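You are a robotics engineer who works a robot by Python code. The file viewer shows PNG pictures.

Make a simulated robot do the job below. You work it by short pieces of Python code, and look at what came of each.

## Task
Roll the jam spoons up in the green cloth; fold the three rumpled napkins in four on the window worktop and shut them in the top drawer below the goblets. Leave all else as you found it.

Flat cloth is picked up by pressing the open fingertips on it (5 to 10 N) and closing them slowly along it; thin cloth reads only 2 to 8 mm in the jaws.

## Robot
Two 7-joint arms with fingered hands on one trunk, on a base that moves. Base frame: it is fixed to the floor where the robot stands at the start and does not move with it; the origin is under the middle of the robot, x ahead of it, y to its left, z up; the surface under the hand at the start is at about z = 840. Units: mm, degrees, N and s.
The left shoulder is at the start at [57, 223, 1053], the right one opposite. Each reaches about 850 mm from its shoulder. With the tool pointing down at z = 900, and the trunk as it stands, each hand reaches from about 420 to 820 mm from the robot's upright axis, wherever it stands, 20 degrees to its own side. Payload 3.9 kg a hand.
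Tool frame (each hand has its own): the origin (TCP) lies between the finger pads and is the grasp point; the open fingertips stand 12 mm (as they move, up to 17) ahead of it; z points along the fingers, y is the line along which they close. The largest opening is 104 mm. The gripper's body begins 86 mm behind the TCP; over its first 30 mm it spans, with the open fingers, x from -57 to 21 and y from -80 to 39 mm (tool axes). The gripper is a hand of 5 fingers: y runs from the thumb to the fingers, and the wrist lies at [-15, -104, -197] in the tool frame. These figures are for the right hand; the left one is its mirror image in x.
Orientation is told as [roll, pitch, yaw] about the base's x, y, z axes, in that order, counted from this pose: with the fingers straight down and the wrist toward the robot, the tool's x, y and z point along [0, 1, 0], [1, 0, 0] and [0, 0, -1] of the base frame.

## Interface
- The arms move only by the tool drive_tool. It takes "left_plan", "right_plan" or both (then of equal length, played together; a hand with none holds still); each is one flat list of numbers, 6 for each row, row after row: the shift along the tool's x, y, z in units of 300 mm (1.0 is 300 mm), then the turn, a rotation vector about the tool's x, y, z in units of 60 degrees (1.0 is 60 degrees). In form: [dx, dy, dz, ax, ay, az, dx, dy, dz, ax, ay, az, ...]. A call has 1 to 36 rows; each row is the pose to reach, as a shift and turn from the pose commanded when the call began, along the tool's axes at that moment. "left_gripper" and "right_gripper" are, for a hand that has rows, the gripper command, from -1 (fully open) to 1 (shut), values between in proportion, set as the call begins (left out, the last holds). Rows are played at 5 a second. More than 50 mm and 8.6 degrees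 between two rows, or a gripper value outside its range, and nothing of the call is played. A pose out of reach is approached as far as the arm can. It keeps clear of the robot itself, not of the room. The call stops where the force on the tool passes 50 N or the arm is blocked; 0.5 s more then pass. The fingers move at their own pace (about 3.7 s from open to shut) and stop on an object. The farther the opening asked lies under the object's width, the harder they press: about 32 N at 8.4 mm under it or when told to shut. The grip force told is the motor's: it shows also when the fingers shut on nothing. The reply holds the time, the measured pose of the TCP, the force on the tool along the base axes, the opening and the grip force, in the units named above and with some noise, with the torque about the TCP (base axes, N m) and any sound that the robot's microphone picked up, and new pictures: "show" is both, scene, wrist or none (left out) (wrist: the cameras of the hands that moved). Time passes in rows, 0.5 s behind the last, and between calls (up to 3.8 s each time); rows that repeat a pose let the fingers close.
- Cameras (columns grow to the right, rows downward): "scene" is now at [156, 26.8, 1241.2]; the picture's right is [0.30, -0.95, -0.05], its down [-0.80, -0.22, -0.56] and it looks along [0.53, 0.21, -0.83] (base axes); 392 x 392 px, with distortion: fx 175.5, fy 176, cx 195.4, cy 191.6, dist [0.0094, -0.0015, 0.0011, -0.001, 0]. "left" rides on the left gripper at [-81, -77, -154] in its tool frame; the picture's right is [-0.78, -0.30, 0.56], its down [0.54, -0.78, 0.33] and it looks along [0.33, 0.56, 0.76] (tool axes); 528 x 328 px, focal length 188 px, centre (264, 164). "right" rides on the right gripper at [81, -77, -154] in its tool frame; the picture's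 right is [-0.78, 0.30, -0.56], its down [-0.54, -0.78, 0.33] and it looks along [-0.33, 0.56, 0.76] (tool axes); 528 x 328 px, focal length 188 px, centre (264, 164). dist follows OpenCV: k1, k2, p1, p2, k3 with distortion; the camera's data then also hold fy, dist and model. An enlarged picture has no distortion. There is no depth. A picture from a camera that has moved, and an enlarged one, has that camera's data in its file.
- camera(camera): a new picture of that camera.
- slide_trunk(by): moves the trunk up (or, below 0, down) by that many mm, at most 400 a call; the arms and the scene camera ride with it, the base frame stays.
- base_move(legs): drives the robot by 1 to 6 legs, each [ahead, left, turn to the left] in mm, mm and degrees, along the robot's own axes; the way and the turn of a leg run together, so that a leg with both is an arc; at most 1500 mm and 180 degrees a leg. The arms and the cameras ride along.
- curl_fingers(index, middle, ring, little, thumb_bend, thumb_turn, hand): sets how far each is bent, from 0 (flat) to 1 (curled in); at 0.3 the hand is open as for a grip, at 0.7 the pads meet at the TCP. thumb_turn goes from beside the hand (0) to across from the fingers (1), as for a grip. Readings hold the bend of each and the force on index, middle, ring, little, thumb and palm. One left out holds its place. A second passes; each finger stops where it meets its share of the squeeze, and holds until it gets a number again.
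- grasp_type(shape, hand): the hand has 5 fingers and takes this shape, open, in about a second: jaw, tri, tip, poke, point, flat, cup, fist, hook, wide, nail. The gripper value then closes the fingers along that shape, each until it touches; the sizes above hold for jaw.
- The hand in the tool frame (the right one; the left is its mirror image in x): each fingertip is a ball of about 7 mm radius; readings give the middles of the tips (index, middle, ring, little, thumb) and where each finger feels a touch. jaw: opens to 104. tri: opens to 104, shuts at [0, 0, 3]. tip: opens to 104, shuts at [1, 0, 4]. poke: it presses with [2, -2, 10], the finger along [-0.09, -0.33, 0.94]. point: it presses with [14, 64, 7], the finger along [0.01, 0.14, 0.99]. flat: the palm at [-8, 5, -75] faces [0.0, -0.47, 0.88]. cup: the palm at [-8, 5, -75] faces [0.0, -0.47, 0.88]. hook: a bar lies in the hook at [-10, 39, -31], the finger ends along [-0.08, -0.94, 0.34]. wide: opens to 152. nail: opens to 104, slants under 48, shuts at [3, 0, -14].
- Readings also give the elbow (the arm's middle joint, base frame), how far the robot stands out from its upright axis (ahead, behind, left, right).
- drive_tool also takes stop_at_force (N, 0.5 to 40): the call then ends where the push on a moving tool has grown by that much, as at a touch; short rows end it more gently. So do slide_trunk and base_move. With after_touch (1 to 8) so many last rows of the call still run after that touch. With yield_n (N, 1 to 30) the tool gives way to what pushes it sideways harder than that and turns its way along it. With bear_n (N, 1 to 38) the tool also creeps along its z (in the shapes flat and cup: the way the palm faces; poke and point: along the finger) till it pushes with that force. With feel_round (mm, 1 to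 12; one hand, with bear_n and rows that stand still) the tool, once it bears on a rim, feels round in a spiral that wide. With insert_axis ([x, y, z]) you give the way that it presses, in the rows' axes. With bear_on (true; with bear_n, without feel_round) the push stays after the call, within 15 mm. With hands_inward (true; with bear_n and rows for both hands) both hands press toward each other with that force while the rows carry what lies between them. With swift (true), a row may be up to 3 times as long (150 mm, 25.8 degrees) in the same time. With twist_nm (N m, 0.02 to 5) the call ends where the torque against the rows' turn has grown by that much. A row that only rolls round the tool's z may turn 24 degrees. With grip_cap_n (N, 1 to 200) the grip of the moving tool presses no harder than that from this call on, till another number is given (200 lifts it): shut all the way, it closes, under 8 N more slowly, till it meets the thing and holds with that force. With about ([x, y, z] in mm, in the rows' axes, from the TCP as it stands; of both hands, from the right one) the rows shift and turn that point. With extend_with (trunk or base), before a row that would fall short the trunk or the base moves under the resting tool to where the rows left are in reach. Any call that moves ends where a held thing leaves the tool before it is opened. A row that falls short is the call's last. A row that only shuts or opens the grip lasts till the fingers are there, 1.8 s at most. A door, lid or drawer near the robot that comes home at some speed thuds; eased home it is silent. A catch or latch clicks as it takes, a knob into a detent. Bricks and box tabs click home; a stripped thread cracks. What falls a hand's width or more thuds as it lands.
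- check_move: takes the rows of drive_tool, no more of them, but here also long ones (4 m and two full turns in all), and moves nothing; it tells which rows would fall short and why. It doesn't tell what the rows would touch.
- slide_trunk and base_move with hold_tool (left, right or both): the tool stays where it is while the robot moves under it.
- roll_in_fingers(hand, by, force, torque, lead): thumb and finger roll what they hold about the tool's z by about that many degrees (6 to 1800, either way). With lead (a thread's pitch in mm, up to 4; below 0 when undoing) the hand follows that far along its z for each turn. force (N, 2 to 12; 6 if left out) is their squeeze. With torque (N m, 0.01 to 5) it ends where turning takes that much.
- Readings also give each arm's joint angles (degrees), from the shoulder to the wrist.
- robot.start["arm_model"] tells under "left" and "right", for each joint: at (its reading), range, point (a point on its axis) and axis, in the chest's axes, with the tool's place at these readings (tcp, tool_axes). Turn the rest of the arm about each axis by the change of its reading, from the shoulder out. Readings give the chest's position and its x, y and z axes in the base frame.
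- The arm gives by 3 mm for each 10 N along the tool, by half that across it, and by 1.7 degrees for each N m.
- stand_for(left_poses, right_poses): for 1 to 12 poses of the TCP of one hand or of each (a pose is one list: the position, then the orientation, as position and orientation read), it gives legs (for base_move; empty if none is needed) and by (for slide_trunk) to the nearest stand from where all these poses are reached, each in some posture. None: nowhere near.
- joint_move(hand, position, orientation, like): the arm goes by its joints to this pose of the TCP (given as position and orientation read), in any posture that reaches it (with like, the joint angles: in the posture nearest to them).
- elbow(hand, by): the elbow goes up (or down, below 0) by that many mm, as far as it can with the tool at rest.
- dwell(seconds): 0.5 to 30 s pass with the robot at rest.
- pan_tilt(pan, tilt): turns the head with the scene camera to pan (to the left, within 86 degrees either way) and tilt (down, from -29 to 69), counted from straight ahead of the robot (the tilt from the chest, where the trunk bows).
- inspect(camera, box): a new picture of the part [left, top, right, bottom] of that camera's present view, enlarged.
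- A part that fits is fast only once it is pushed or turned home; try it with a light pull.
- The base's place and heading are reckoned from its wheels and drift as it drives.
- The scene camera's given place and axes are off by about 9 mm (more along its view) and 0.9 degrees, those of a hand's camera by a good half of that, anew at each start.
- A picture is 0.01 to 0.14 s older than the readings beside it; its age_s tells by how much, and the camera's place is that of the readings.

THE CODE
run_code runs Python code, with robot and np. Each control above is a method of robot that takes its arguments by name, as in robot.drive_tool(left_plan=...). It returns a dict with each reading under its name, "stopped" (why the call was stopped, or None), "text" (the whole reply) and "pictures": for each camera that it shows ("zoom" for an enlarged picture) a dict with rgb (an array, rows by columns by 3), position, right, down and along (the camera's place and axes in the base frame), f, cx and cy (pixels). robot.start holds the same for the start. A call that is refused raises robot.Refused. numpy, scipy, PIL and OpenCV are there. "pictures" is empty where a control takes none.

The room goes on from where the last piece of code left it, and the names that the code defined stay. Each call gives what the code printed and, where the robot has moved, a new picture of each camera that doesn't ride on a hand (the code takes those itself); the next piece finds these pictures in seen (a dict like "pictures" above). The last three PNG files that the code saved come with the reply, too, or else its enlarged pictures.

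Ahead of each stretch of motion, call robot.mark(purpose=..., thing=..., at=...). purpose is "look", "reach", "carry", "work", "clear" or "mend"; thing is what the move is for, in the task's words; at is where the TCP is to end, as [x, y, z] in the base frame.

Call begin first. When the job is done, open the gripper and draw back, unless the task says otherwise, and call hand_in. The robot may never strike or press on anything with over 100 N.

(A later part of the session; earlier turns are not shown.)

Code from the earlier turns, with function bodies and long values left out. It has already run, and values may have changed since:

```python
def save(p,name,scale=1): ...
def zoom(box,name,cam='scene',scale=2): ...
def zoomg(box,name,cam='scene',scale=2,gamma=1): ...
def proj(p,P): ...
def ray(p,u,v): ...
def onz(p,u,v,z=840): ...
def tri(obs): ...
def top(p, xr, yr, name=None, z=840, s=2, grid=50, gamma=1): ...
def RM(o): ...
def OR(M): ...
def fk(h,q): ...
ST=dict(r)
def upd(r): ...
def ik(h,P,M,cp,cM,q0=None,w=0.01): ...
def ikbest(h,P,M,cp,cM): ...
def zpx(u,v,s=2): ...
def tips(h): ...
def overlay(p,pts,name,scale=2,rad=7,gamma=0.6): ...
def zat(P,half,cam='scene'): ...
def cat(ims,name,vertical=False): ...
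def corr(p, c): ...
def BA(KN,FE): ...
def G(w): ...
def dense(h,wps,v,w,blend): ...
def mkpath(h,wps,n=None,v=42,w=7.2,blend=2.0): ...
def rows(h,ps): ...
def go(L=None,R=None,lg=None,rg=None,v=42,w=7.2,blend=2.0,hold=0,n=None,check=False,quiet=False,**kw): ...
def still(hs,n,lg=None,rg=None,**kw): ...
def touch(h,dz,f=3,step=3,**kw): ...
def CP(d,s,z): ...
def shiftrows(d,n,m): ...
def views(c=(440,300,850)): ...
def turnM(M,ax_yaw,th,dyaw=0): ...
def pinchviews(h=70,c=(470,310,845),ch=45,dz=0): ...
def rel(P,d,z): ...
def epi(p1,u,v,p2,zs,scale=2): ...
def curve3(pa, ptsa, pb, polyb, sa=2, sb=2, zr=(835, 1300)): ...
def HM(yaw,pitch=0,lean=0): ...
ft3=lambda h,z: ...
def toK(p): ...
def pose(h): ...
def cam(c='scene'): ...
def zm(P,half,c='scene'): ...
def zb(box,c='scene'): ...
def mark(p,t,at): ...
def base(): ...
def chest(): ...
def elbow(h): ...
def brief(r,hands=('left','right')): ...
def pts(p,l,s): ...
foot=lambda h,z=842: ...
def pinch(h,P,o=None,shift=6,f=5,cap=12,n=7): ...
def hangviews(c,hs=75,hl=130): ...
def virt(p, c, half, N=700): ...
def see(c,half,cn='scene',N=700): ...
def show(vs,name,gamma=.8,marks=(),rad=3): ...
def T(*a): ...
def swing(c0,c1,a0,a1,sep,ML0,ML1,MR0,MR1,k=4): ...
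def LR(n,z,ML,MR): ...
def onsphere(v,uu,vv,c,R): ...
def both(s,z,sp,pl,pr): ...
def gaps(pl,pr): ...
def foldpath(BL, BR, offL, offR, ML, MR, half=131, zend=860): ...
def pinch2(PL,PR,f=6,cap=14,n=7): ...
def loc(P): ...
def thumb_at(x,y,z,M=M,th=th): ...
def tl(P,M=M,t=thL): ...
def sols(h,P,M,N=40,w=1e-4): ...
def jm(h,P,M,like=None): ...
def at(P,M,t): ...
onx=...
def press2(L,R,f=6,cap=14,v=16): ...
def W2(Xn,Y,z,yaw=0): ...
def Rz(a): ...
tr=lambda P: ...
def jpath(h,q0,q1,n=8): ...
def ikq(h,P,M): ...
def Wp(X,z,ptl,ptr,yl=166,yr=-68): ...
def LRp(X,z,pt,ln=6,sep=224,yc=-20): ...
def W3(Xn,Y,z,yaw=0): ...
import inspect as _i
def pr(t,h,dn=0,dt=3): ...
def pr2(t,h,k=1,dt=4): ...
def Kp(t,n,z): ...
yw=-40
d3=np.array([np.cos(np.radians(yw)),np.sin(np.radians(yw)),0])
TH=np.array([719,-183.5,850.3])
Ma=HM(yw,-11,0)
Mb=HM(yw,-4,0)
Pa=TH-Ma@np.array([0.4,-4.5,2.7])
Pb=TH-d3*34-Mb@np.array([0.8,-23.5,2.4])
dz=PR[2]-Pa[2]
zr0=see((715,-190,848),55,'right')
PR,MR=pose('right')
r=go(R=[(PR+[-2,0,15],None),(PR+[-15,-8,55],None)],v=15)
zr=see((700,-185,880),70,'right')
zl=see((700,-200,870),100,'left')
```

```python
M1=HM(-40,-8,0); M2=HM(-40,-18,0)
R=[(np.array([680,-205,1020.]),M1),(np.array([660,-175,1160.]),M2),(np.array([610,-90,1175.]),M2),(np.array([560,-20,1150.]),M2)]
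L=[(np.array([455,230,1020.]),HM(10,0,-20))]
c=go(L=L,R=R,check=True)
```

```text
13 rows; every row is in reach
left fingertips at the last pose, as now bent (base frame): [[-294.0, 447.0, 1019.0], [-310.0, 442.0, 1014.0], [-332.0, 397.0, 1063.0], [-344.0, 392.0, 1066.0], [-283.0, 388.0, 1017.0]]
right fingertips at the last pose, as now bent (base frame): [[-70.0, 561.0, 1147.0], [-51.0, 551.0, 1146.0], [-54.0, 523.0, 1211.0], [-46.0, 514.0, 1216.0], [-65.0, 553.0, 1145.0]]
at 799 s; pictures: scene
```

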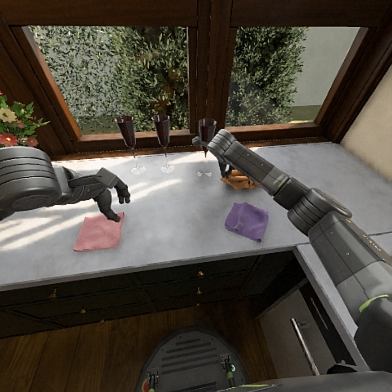

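```python
r=go(L=L,R=R,v=36)
zs=see((585,-45,990),200); zl=see((585,-45,990),200,'left'); zr=see((585,-45,990),170,'right')
show([zs,zl],'a.png',gamma=0.7); show([zr],'b.png',gamma=0.7)
```

```text
t 803.1 stopped: None
  left [ 454.88  230.02 1019.9 ] [-20.2   0.3   9.8] F [-0.71 -1.41  0.6 ] w 44.8 gf 0.0 gap 59.9 elbow [ 213.  558. 1131.]
  right [ 559.95  -18.9  1150.6 ] [  0.1 -17.9 -40.2] F [ 0.27 -0.24 -0.1 ] w 0.0 gf 13.8 gap 9.7 elbow [ 363. -225. 1300.]
at 803 s; pictures: scene, a.png, b.png
```

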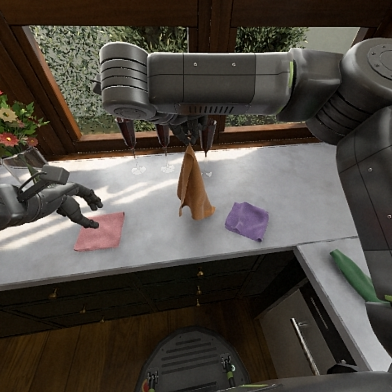

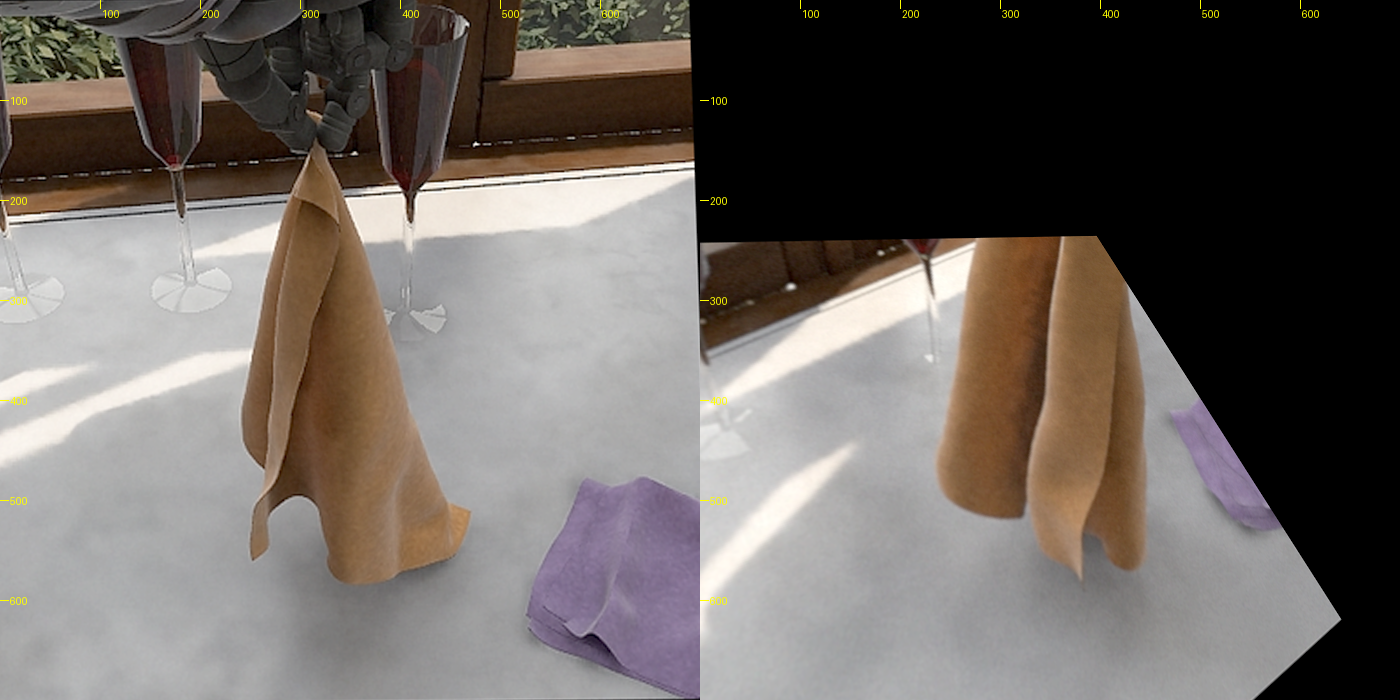

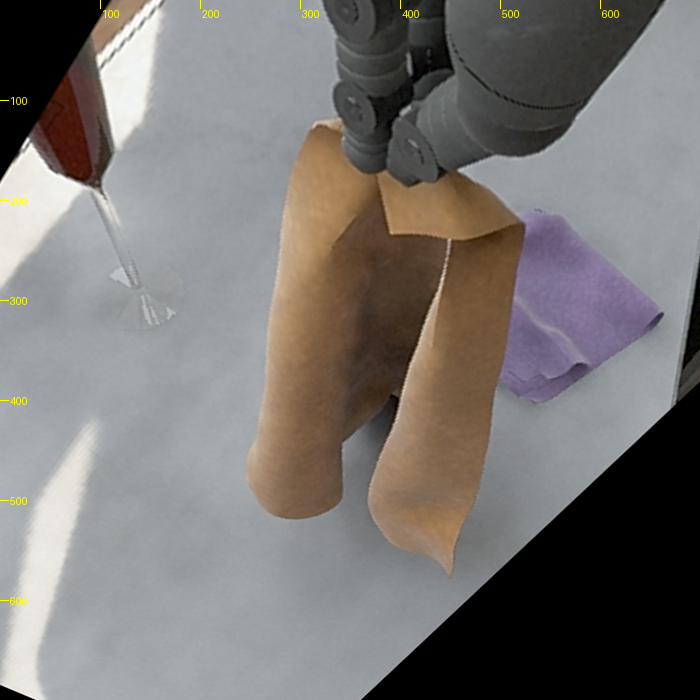

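```python
O2=T((zs,252,560),(zl,382,580),(zr,452,577)); print(O2)
def chk(L=None,R=None):
    import io,contextlib
    b=io.StringIO()
    with contextlib.redirect_stdout(b): go(L=L,R=R,check=True)
    return ' | '.join(l for l in b.getvalue().splitlines() if 'fingertips' not in l)
for X,Y,yaw in [(470,-70,150),(450,-90,160),(480,-100,170),(500,-60,150)]:
    R=[(np.array([540,-30,1215.]),HM(-15,-12,0)),(np.array([510,-50,1228.]),HM(45,-8,0)),(np.array([X+15,Y,1228.]),HM(100,-4,0)),(np.array([X,Y,1228.]),HM(yaw,0,0))]
    print(X,Y,yaw,chk(R=R))
```

```text
(array([504.23,  21.28, 917.43]), array([2.3, 1.9, 0.6]))
470 -70 150 29 rows; right hand would fall short: row 27, 28, 29 (row 27: joint 3, 6 at its end (1 is at the shoulder); short by 1.0 mm and 109.0 degrees; another posture of the arm reaches the last pose; with extend_with the robot looks for a place from which the rows are in reach)
450 -90 160 30 rows; right hand would fall short: row 27, 28, 29, 30 (row 27: joint 3, 6 at its end (1 is at the shoulder); short by 2.0 mm and 101.0 degrees; another posture of the arm reaches the last pose; with extend_with the robot looks for a place from which the rows are in reach)
480 -100 170 32 rows; right hand would fall short: row 27, 28, 29, 30, 31, 32 (row 27: joint 3, 6 at its end (1 is at the shoulder); short by 1.0 mm and 109.0 degrees; the last pose is in reach with the trunk moved by 100.0 mm; with extend_with the robot looks for a place from which the rows are in reach)
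500 -60 150 29 rows; right hand would fall short: row 27, 28, 29 (row 27: joint 3, 6 at its end (1 is at the shoulder); short by 1.0 mm and 113.0 degrees; the last pose is in reach with the trunk moved by 50.0 mm; with extend_with the robot looks for a place from which the rows are in reach)
at 806 s; pictures: scene
```

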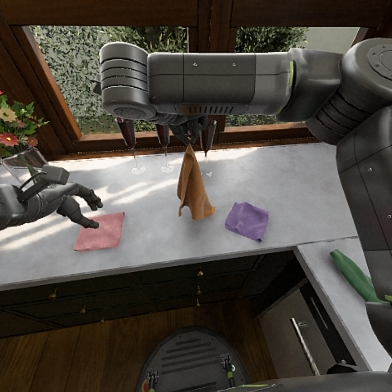

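```python
import itertools
def sh(s): 
    return 'OK' if 'every row' in s else s[s.find('row',10):][:150]
for X,Y,z,yaw,pt,ln in [(450,-70,1150,140,0,-20),(450,-70,1150,140,15,-25),(450,-70,1150,150,10,-35),(450,-70,1150,165,10,-40),(430,-100,1150,150,0,-30),(450,-30,1150,150,0,-30),(450,-70,1215,150,10,-40),(450,-70,1215,140,15,-30)]:
    R=[(np.array([520,20,1150.]),HM(-10,-12,0)),(np.array([470,25,1150.]),HM(40,-8,ln*0.2)),(np.array([X-10,Y+45,z*1.]),HM(90,pt*0.5,ln*0.6)),(np.array([X,Y,z*1.]),HM(yaw,pt,ln))]
    print(X,Y,z,yaw,pt,ln,sh(chk(R=R)))
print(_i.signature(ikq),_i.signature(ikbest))
print([ (j['range']) for j in robot.start['arm_model']['right']['joints']] if 'joints' in robot.start['arm_model']['right'] else robot.start['arm_model']['right'].keys())
```

```text
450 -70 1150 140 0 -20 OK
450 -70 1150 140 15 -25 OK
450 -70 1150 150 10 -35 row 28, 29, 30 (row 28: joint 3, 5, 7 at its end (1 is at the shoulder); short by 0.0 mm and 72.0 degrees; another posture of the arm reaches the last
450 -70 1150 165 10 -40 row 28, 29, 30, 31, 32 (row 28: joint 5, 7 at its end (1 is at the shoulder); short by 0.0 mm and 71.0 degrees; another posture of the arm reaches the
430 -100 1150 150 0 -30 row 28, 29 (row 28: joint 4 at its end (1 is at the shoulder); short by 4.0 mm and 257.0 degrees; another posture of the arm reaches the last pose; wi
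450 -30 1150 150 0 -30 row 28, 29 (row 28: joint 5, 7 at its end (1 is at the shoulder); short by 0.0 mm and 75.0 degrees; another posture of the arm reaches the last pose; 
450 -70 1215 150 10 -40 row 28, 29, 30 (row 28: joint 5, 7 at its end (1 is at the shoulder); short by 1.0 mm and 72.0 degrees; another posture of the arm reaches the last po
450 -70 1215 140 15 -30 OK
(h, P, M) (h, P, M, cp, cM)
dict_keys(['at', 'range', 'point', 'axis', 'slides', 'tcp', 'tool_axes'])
at 806 s; pictures: scene
```

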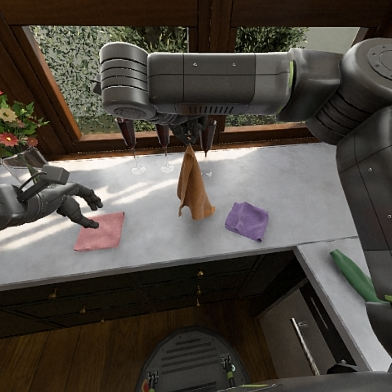

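```python
Rarc=[(np.array([525,35,1152.]),HM(-8,-12,0)),(np.array([475,50,1155.]),HM(40,-8,-4)),(np.array([448,12,1155.]),HM(92,0,-12)),(np.array([460,-45,1155.]),HM(140,4,-20))]
print(chk(R=Rarc))
print(chk(R=Rarc+[(np.array([380,-95,1110.]),HM(130,0,-12)),(np.array([365,-95,1030.]),HM(125,0,-10)),(np.array([460,-95,975.]),HM(125,0,-12)),(np.array([570,-95,895.]),HM(125,0,-14)),(np.array([632,-95,860.]),HM(125,0,-15))]))
```

```text
28 rows; every row is in reach
Traceback (most recent call last):
  File "code339", line 3, in <module>
    print(chk(R=Rarc+[(np.array([380,-95,1110.]),HM(130,0,-12)),(np.array([365,-95,1030.]),HM(125,0,-10)),(np.array([460,-95,975.]),HM(125,0,-12)),(np.array([570,-95,895.]),HM(125,0,-14)),(np.array([632,-95,860.]),HM(125,0,-15))]))
          ~~~^^^^^^^^^^^^^^^^^^^^^^^^^^^^^^^^^^^^^^^^^^^^^^^^^^^^^^^^^^^^^^^^^^^^^^^^^^^^^^^^^^^^^^^^^^^^^^^^^^^^^^^^^^^^^^^^^^^^^^^^^^^^^^^^^^^^^^^^^^^^^^^^^^^^^^^^^^^^^^^^^^^^^^^^^^^^^^^^^^^^^^^^^^^^^^^^^^^^^^^^^^^^^^^^^^^^^^^^^
  File "code337", line 5, in chk
    with contextlib.redirect_stdout(b): go(L=L,R=R,check=True)
                                        ~~^^^^^^^^^^^^^^^^^^^^
  File "code11", line 41, in go
    r=robot.check_move(**a); print(n,'rows;',r['text']); return r
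Refused: plan must be a list of 6 to 216 entries
at 806 s; pictures: scene
```

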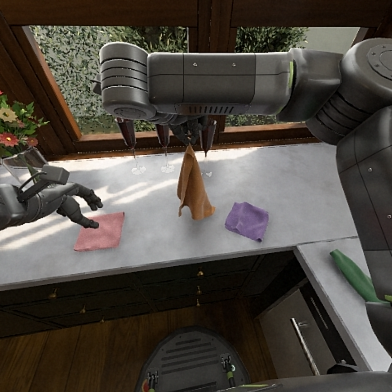

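```python
def chkn(L=None,R=None,n=30):
    import io,contextlib
    b=io.StringIO()
    with contextlib.redirect_stdout(b): go(L=L,R=R,check=True,n=n,v=200,w=30)
    return ' | '.join(l for l in b.getvalue().splitlines() if 'fingertips' not in l)
for yw,ln in[(125,-15),(115,-10),(135,-22)]:
  print(chkn(R=Rarc+[(np.array([380,-95,1110.]),HM(yw,0,-12)),(np.array([365,-95,1030.]),HM(yw,0,-10)),(np.array([460,-95,975.]),HM(yw,0,-12)),(np.array([570,-95,895.]),HM(yw,0,ln)),(np.array([632,-95,860.]),HM(yw,0,ln))],n=34))
```

```text
34 rows; every row is in reach
34 rows; every row is in reach
34 rows; every row is in reach
at 806 s; pictures: scene
```

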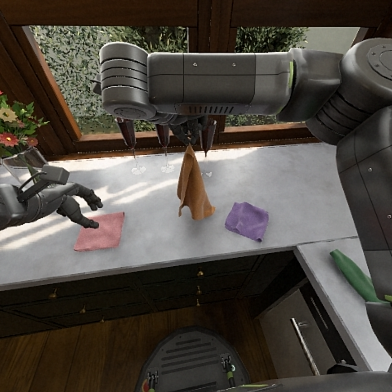

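```python
Lw=[(np.array([470,260,1000.]),HM(-10,0,-25)),(np.array([530,220,980.]),HM(-30,0,-35)),(np.array([555,150,965.]),HM(-45,0,-42))]
Lw=[(pose('left')[0]+[5,15,-5],None)]+Lw
s=chk(L=Lw,R=Rarc); print(s)
if 'every row' in s:
    r=go(L=Lw,R=Rarc)
    zs=see((460,-50,990),200); zl=see((460,-50,960),170,'left'); zr=see((460,-50,990),170,'right')
    show([zs,zl],'a.png',gamma=0.7); show([zr],'b.png',gamma=0.7)
```

```text
28 rows; every row is in reach
t 812.2 stopped: None
  left [555.38 150.08 965.5 ] [-41.8   0.1 -44.8] F [-0.8 -1.3  0.7] w 44.8 gf 0.0 gap 59.9 elbow [ 314.  464. 1068.]
  right [ 460.12  -45.3  1154.7 ] [-19.6   4.  139.8] F [ 0.2  -0.03 -0.2 ] w 0.0 gf 14.4 gap 9.7 elbow [ 340. -361. 1207.]
at 813 s; pictures: scene, a.png, b.png
```

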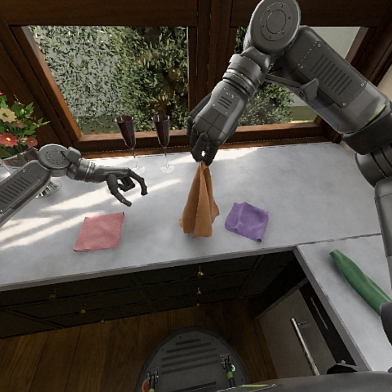

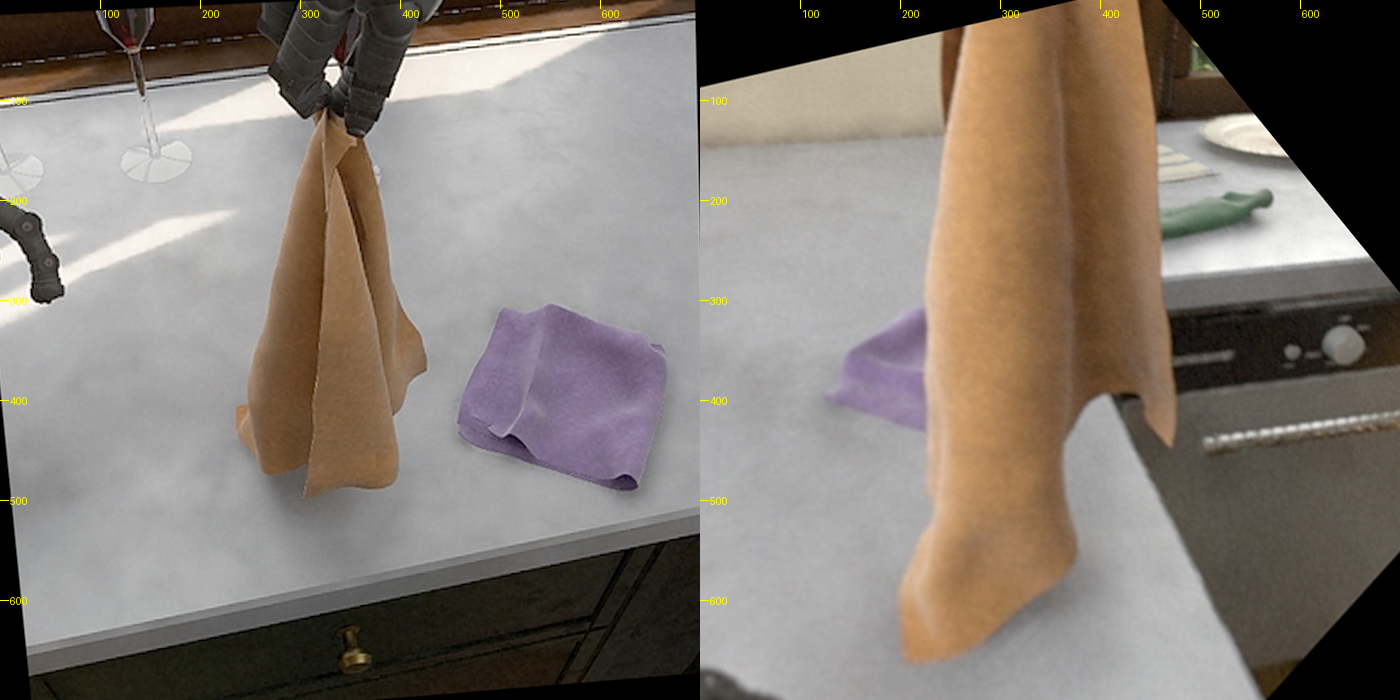

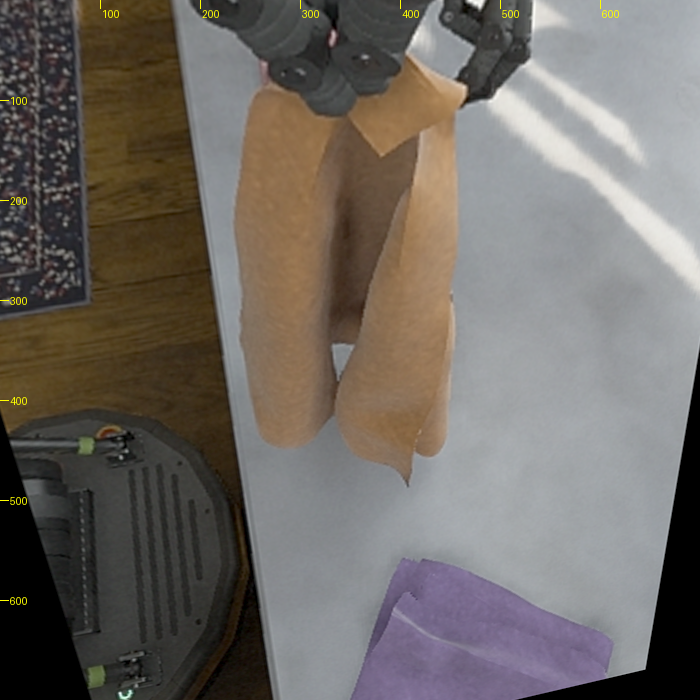

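```python
print('O3',T((zs,304,498),(zl,472,447)))
print('O2',T((zs,427,372),(zr,407,487)))
print('O4',T((zs,237,407),(zl,203,660)))
zs2=see((480,-75,935),90); zr2=see((480,-75,935),90,'right')
show([zs2,zr2],'a.png',gamma=0.7)
print(zs['position'],zl['position'],zr['position'])
```

```text
O3 (array([409.3 , -10.2 , 922.63]), array([0.7, 0.7]))
O2 (array([ 479.06, -106.81,  928.15]), array([0.7, 0.7]))
O4 (array([545.7 ,  16.9 , 839.49]), array([0.2, 0.2]))
[ 151.6    22.67 1374.42] [ 524.21  235.93 1136.37] [ 429.2  -185.68 1275.23]
at 814 s; pictures: a.png
```

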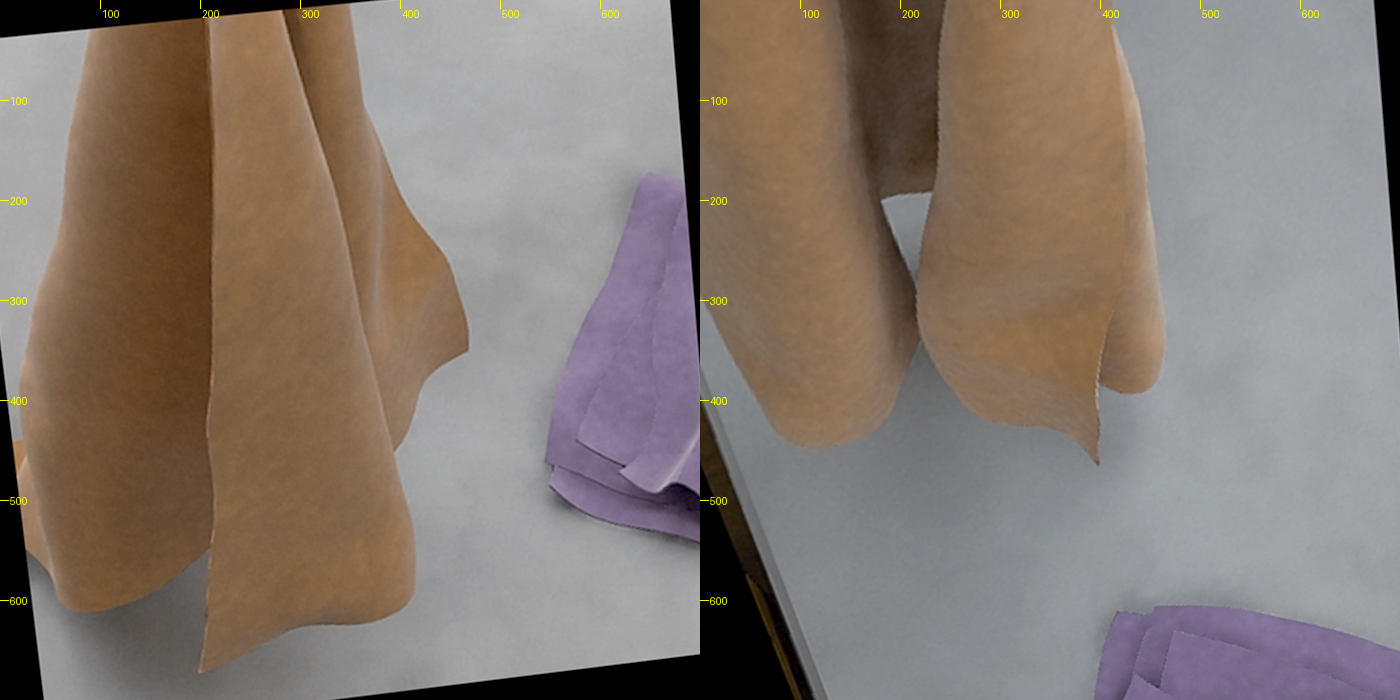

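```python
print(onx(zs2,268,590,414))
G3=np.array([413,-28,942.])
MG=HM(12,0,-66)
zax=MG[:,2]; print(zax)
Lw=[(np.array([490,140,975.]),HM(-18,0,-55)),(G3-zax*85,MG),(G3-zax*45,MG)]
mark('reach','orange napkin',G3)
s=chk(L=Lw+[(G3,MG)]); print(s)
if 'every row' in s:
    r=go(L=Lw,lg=G(36))
    zs=see((415,-15,945),80); zl=see((415,-15,945),70,'left')
    show([zs,zl],'a.png',gamma=0.7,marks=[G3,np.array([409.3,-10.2,922.6])])
    print(np.round(tips('left'))[[0,1,4]])
```

```text
[414.   -35.45 938.82]
[ 0.19 -0.89 -0.41]
13 rows; every row is in reach
t 817.7 stopped: None
  left [404.52  12.84 959.7 ] [-66.2  -0.3  11.9] F [-0.5  -2.05  0.2 ] w 35.1 gf 0.0 gap 52.6 elbow [179. 440. 906.]
[[431.  12. 966.]
 [430.  18. 951.]
 [379.   5. 958.]]
at 818 s; pictures: scene, a.png
```

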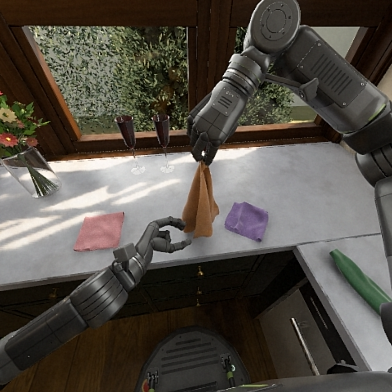

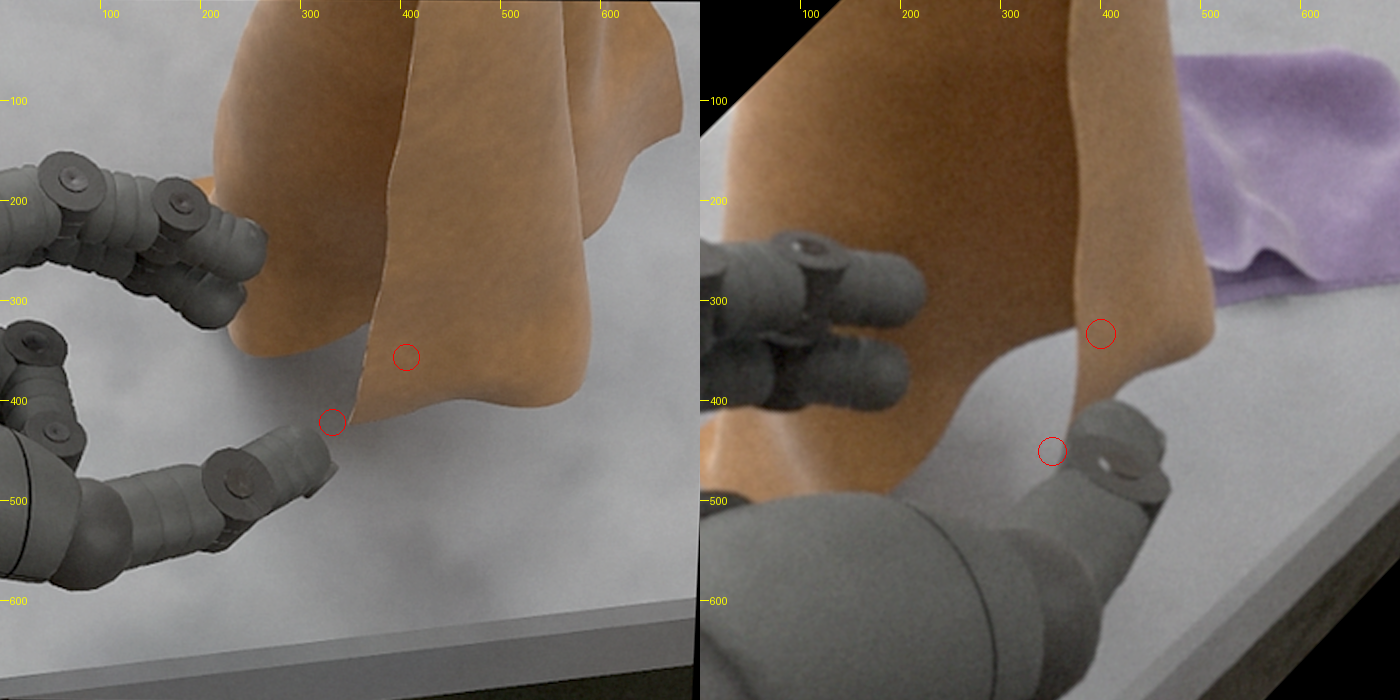

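```python
G3=np.array([412,-33,944.])
r=go(L=[(G3,MG)],v=14,quiet=True)
zs0=see((415,-25,945),70)
r=still(['left'],7,lg=1,grip_cap_n=14)
zs=see((415,-25,945),70); zl=see((415,-25,945),55,'left')
show([zs0,zs,zl],'a.png',gamma=0.7)
print(ST['left_fingertips'])
```

```text
t 822.6 stopped: None
  left [411.45 -33.26 944.1 ] [-66.    0.3  11.9] F [-0.18 -1.89  1.5 ] w 0.0 gf 14.3 gap 13.1 elbow [188. 389. 881.]
[[-8.7, 2.6, 4.7], [5.9, 3.8, 5.1], [25.0, -4.9, -65.1], [37.0, -5.9, -69.6], [0.0, -7.2, 5.3]]
at 823 s; pictures: scene
```

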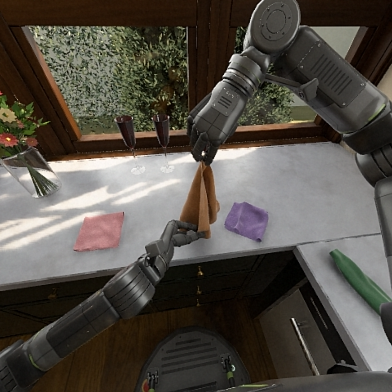

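```python
show([zs,zl],'a.png',gamma=0.7)
```

```text
at 823 s; pictures: a.png
```

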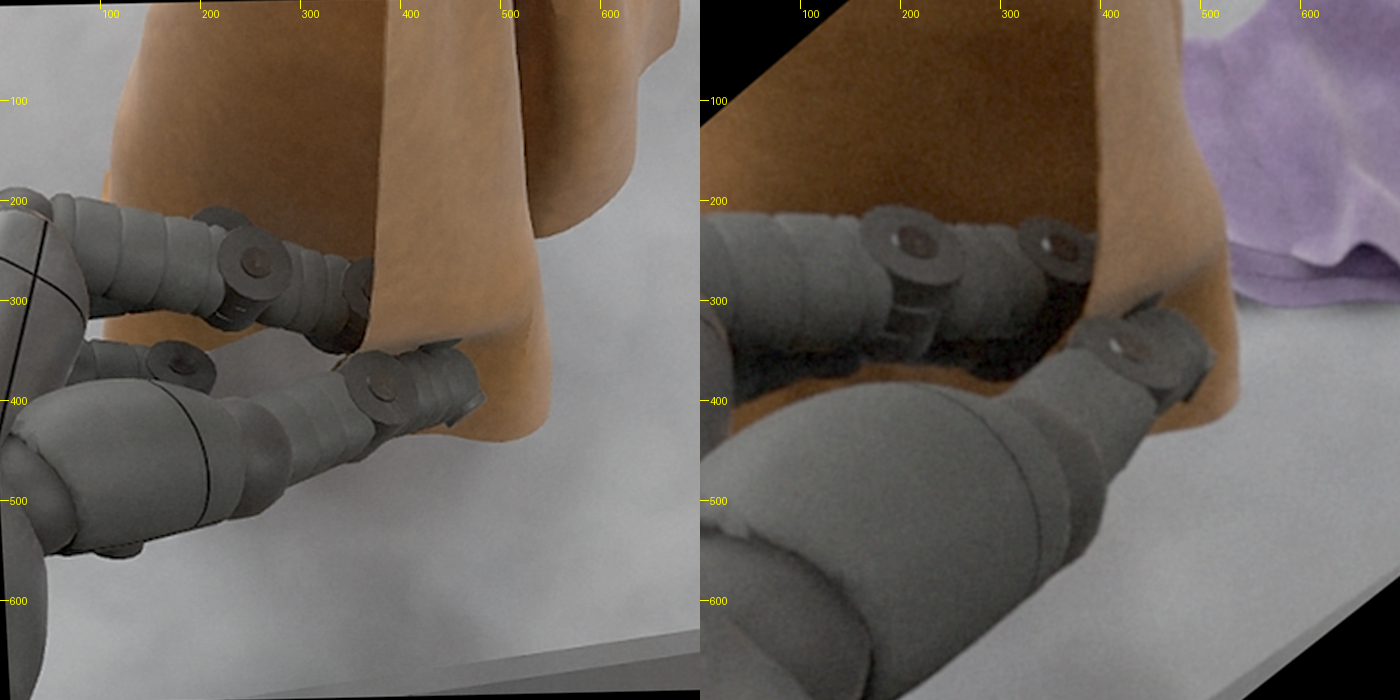

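```python
Lw=[(np.array([405,50,972.]),HM(8,0,-48)),(np.array([398,122,1042.]),HM(4,0,-27)),(np.array([390,148,1130.]),HM(0,0,-8))]
Rw=[(np.array([445,-48,1150.]),HM(115,2,-8)),(np.array([420,-52,1145.]),HM(85,0,5)),(np.array([390,-55,1135.]),HM(55,0,16))]
mark('work','orange napkin',Lw[-1][0])
s=chk(L=Lw,R=Rw); print(s)
if 'every row' in s:
    r=go(L=Lw,R=Rw,v=30)
    zs=see((390,45,1010),200); zl=see((390,60,1050),170,'left'); zr=see((390,-40,1110),80,'right')
    show([zs,zr],'a.png',gamma=0.7); show([zl],'b.png',gamma=0.7)
```

```text
15 rows; left hand would fall short: row 5, 6, 7, 8, 9, 10, 11, 12, 13, 14, 15 (row 5: joint 4 at its end (1 is at the shoulder); short by 8.0 mm and 2.0 degrees; another posture of the arm reaches the last pose; with extend_with the robot looks for a place from which the rows are in reach)
at 823 s; pictures: scene
```

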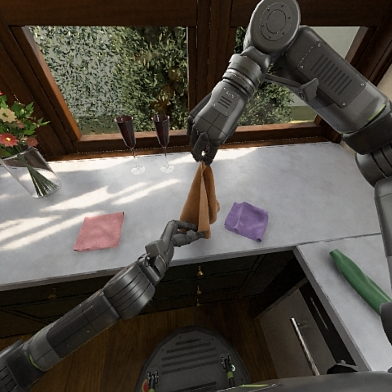

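```python
def spread(dx,pt,yl=0):
    Lw=[(np.array([425+dx*0.6,45,970.]),HM(5+yl*0.5,pt*0.4,-45)),(np.array([425+dx,118,1040.]),HM(yl,pt*0.8,-24)),(np.array([410+dx,146,1128.]),HM(yl,pt,-6))]
    Rw=[(np.array([455+dx*0.5,-48,1150.]),HM(115,2,-8)),(np.array([440+dx,-54,1145.]),HM(85,0,5)),(np.array([410+dx,-57,1135.]),HM(55,0,16))]
    return Lw,Rw
for dx,pt,yl in[(0,15,0),(20,15,0),(40,15,0),(20,20,-10),(60,10,0),(60,20,-10)]:
    print(dx,pt,yl,sh(chk(*spread(dx,pt,yl))))
```

```text
0 15 0 OK
20 15 0 OK
40 15 0 OK
20 20 -10 OK
60 10 0 OK
60 20 -10 OK
at 823 s; pictures: scene
```

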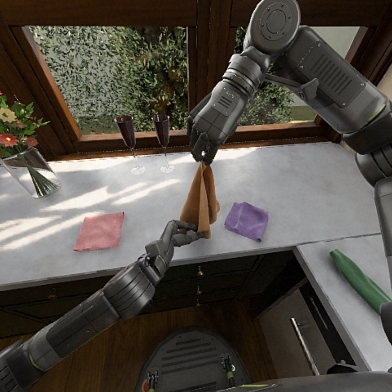

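```python
Lw,Rw=spread(0,15,0)
r=go(L=Lw,R=Rw,v=30)
zs=see((410,45,1010),200); zl=see((410,60,1050),170,'left'); zr=see((410,-40,1110),80,'right')
show([zs,zr],'a.png',gamma=0.7); show([zl],'b.png',gamma=0.7)
```

```text
t 827.1 stopped: None
  left [ 410.33  145.32 1128.4 ] [-5.9 15.1 -0.2] F [-0.75 -1.    0.4 ] w 0.0 gf 13.8 gap 12.5 elbow [ 336.  452. 1211.]
  right [ 409.92  -55.98 1134.8 ] [16.  -0.3 55.4] F [ 0.38 -0.16  0.1 ] w 0.0 gf 13.4 gap 9.8 elbow [ 267. -436. 1229.]
at 827 s; pictures: scene, a.png, b.png
```

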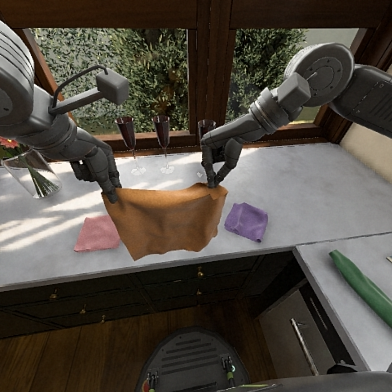

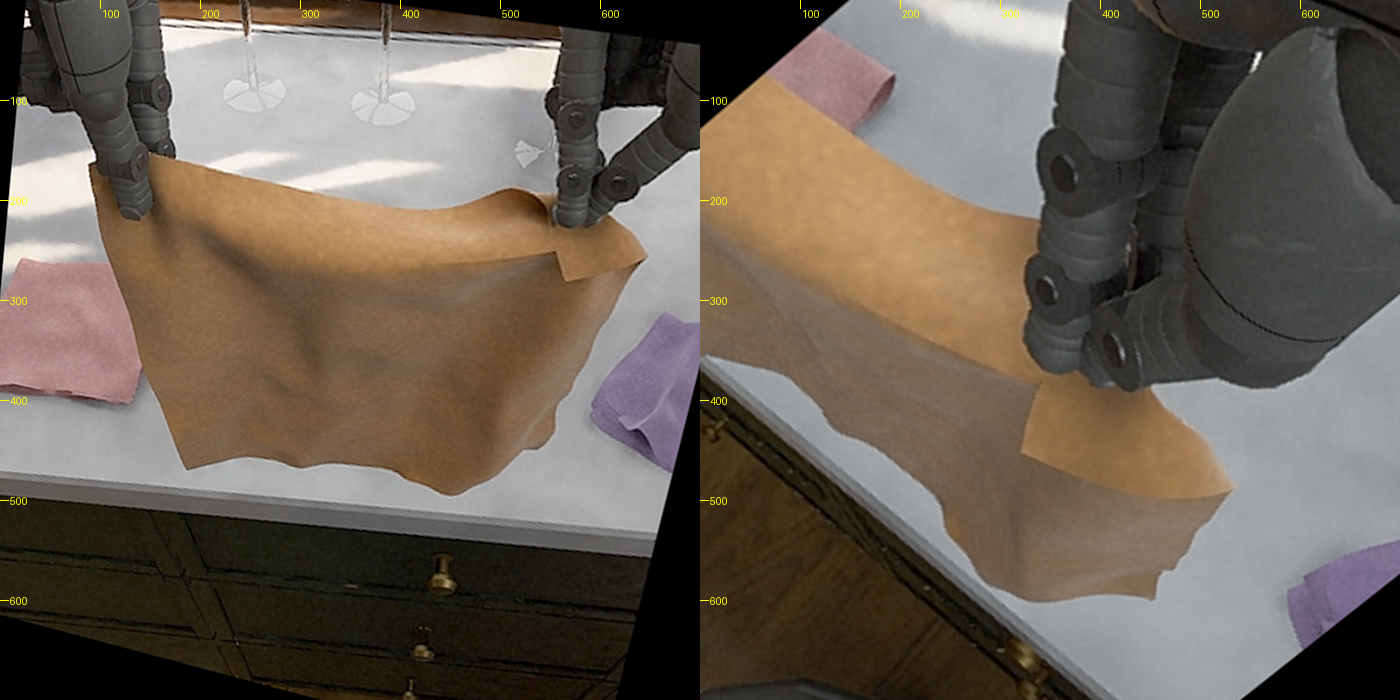

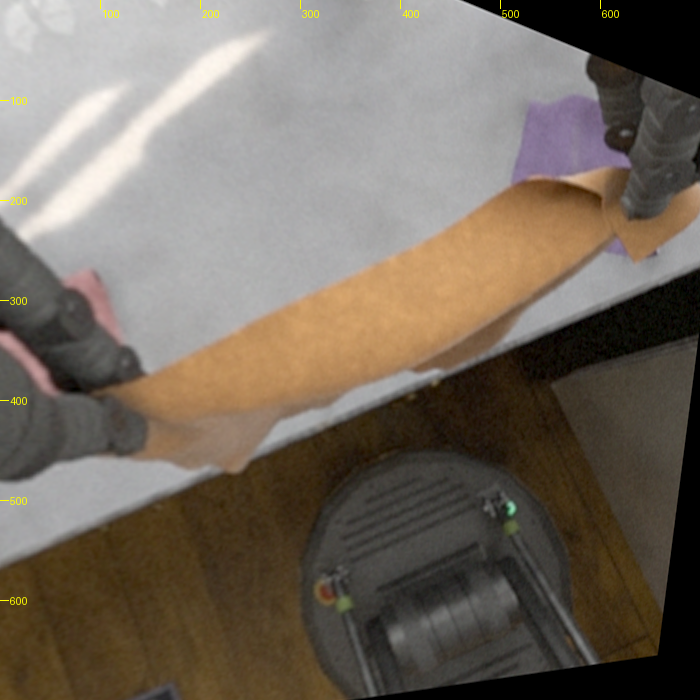

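```python
def OW(X,z,pl,yr=55,lr=14,yl_=146,yr_=-58,dz=5,ll=-5,pr_=0): return (np.array([X,yl_,z*1.]),HM(0,pl,ll)),(np.array([X,yr_,z+dz*1.]),HM(yr,pr_,lr))
W=[OW(372,1125,24),OW(360,1035,24),OW(470,1005,18),OW(560,975,10),OW(600,950,4)]
Lw=[w[0] for w in W]; Rw=[w[1] for w in W]
print(chk(L=Lw,R=Rw))
W2=[OW(570,955,-5,60,10),OW(520,945,-15,65,6),OW(480,915,-25,70,2,dz=0),OW(460,866,-30,72,0,dz=-6)]
print(chkn(L=Lw+[w[0] for w in W2],R=Rw+[w[1] for w in W2]))
```

```text
12 rows; every row is in reach
30 rows; every row is in reach
at 827 s; pictures: scene
```

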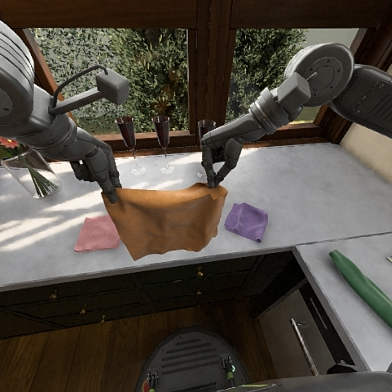

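```python
print(T((zs,545,447),(zr,454,599)))
a=OW(366,1126,26); b=OW(356,1040,26)
Lw=[a[0],b[0]]; Rw=[(a[1][0]+[-14,2,0],a[1][1]),(b[1][0]+[-14,2,0],b[1][1])]
s=chk(L=Lw,R=Rw); print(s)
if 'every row' in s:
    r=go(L=Lw,R=Rw,v=25)
    zs=see((360,45,900),200); zr=see((360,-40,880),150,'right')
    show([zs,zr],'a.png',gamma=0.6)
```

```text
(array([423.82, -87.08, 894.5 ]), array([3.2, 3.2]))
6 rows; every row is in reach
t 830.1 stopped: None
  left [ 355.77  145.49 1040.3 ] [-4.7 25.6  0.2] F [-0.81 -0.69  0.5 ] w 0.0 gf 13.6 gap 11.6 elbow [ 320.  473. 1205.]
  right [ 342.9   -55.99 1044.7 ] [14.   0.  54.9] F [ 0.14 -0.42  0.5 ] w 0.0 gf 13.8 gap 9.8 elbow [ 238. -462. 1196.]
at 830 s; pictures: scene, a.png
```

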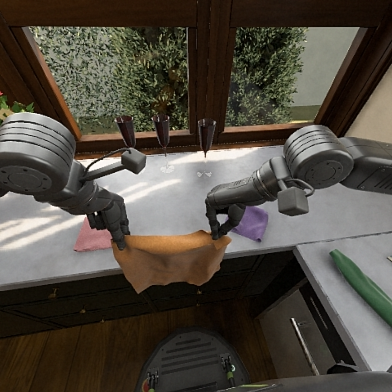

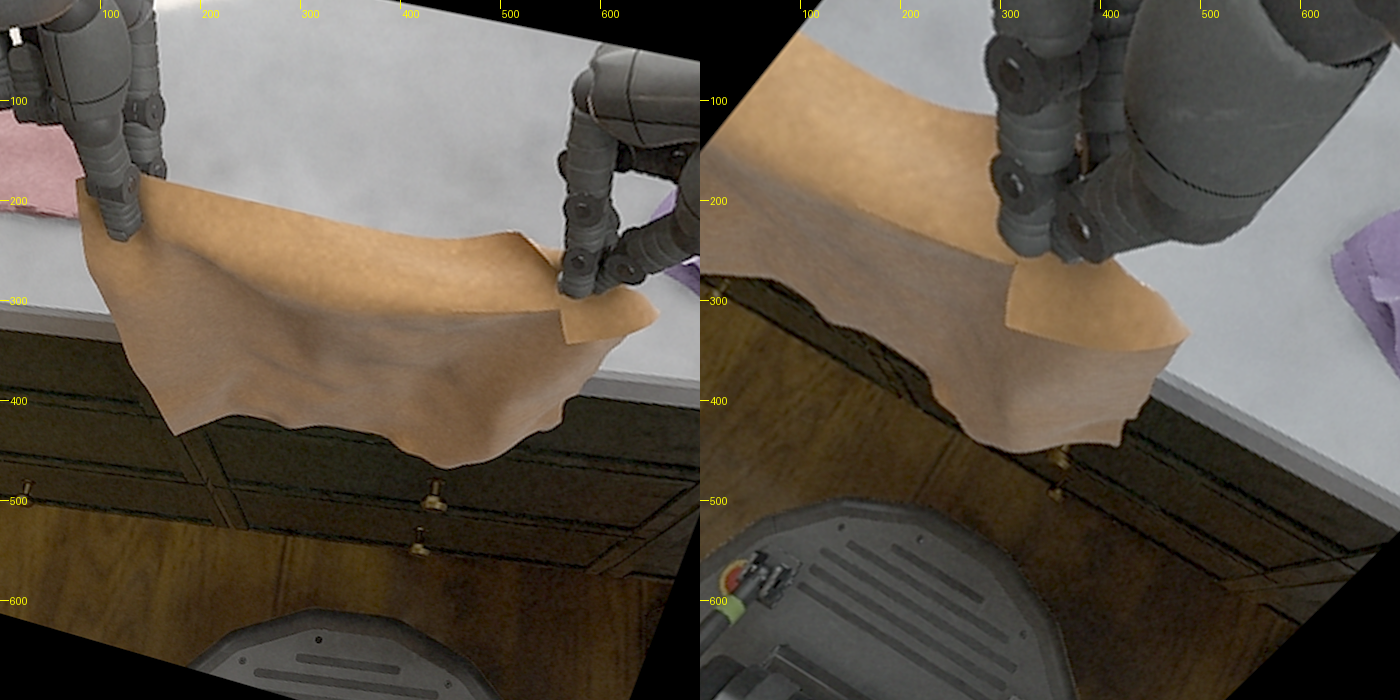

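```python
W=[OW(405,1012,24),OW(480,990,18),OW(560,968,10),OW(605,948,4)]
Lw=[w[0] for w in W]; Rw=[w[1] for w in W]
mark('work','orange napkin',Lw[-1][0])
s=chk(L=Lw,R=Rw); print(s)
if 'every row' in s:
    r=go(L=Lw,R=Rw,v=25)
    zs=see((530,45,870),200); zr=see((590,-40,920),100,'right')
    show([zs,zr],'a.png',gamma=0.7)
    top(zs,(380,680),(-150,220),'b.png',z=841,s=2.8,grid=25,gamma=0.7)
```

```text
9 rows; every row is in reach
t 833.7 stopped: None
  left [604.53 147.47 946.9 ] [-5.4  4.3  0.1] F [-0.46 -1.04  0.6 ] w 0.0 gf 14.1 gap 12.1 elbow [ 351.  436. 1145.]
  right [605.38 -58.26 953.1 ] [14.   0.  54.9] F [ 0.28 -0.14  0.4 ] w 0.0 gf 13.9 gap 9.8 elbow [ 347. -354. 1144.]
at 834 s; pictures: scene, a.png, b.png
```

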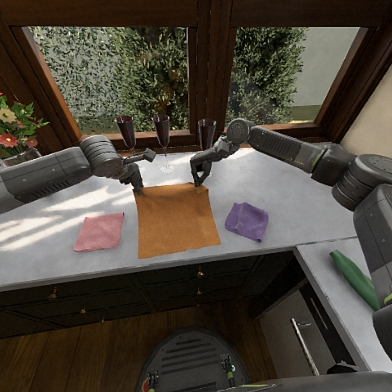

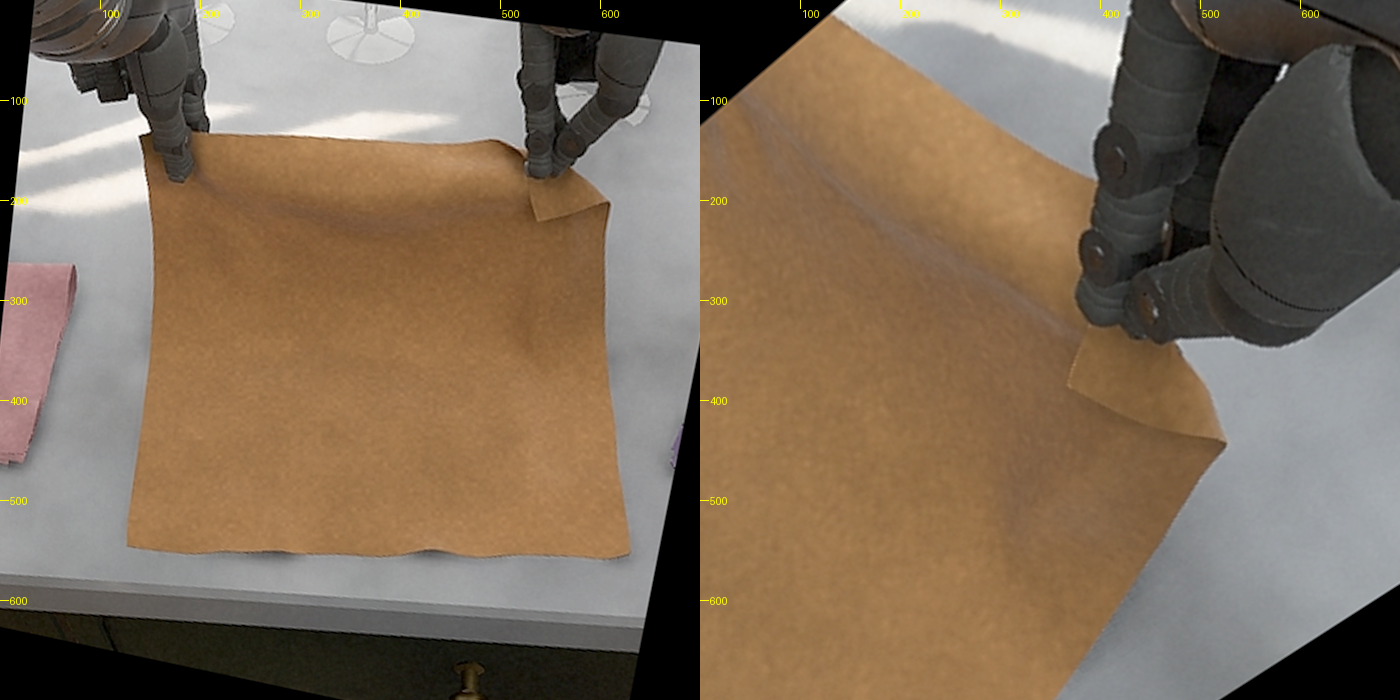

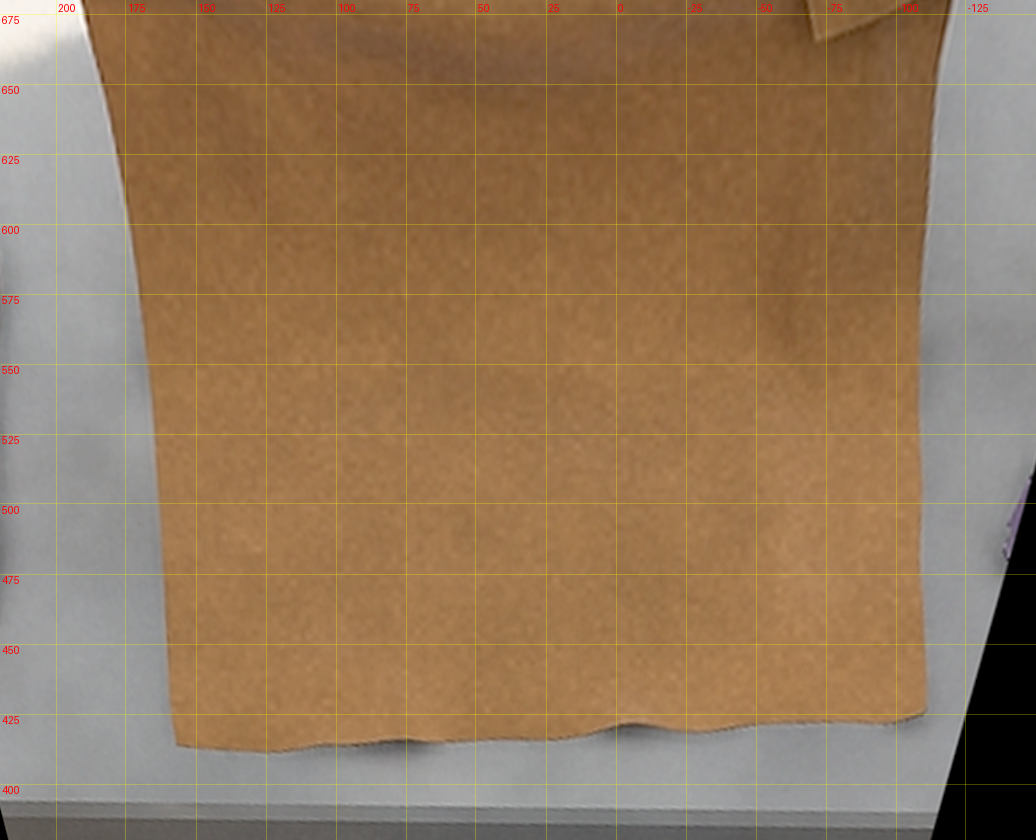

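```python
def OW2(X,z,pl,yr,lr,dy=0,dz=3,dx=10,sep=205): return (np.array([X,143+dy,z*1.]),HM(2,pl,-5)),(np.array([X+dx,143+dy-sep,z+dz*1.]),HM(yr,0,lr))
W=[OW2(622,940,2,57,13,3,dx=4),OW2(592,944,-4,62,11,0),OW2(560,955,-10,68,9,-4),OW2(518,943,-18,74,6,-10),OW2(486,916,-24,80,4,-16,dz=0)]
Lw=[w[0] for w in W]; Rw=[w[1] for w in W]
mark('work','orange napkin',Lw[-1][0])
s=chk(L=Lw+[OW2(450,862,-30,82,2)[0]],R=Rw+[OW2(450,862,-30,82,2,dz=-5)[1]]); print(s)
if 'every row' in s:
    r=go(L=Lw,R=Rw,v=20)
    zs=see((490,30,880),190); zr=see((490,-70,890),90,'right'); zl=see((480,110,890),90,'left')
    show([zl,zr],'a.png',gamma=0.7)
    top(zs,(380,640),(-150,220),'b.png',z=841,s=2.8,grid=25,gamma=0.7)
```

```text
8 rows; every row is in reach
t 836.4 stopped: None
  left [486.44 126.09 915.6 ] [ -4.8 -23.9   2.2] F [-0.43 -1.55  0.1 ] w 0.0 gf 14.4 gap 11.5 elbow [ 332.  451. 1093.]
  right [496.31 -78.85 915.8 ] [ 3.9  0.3 79.8] F [ 0.49 -0.07  0.5 ] w 0.0 gf 14.1 gap 9.8 elbow [ 302. -411. 1130.]
at 837 s; pictures: scene, a.png, b.png
```

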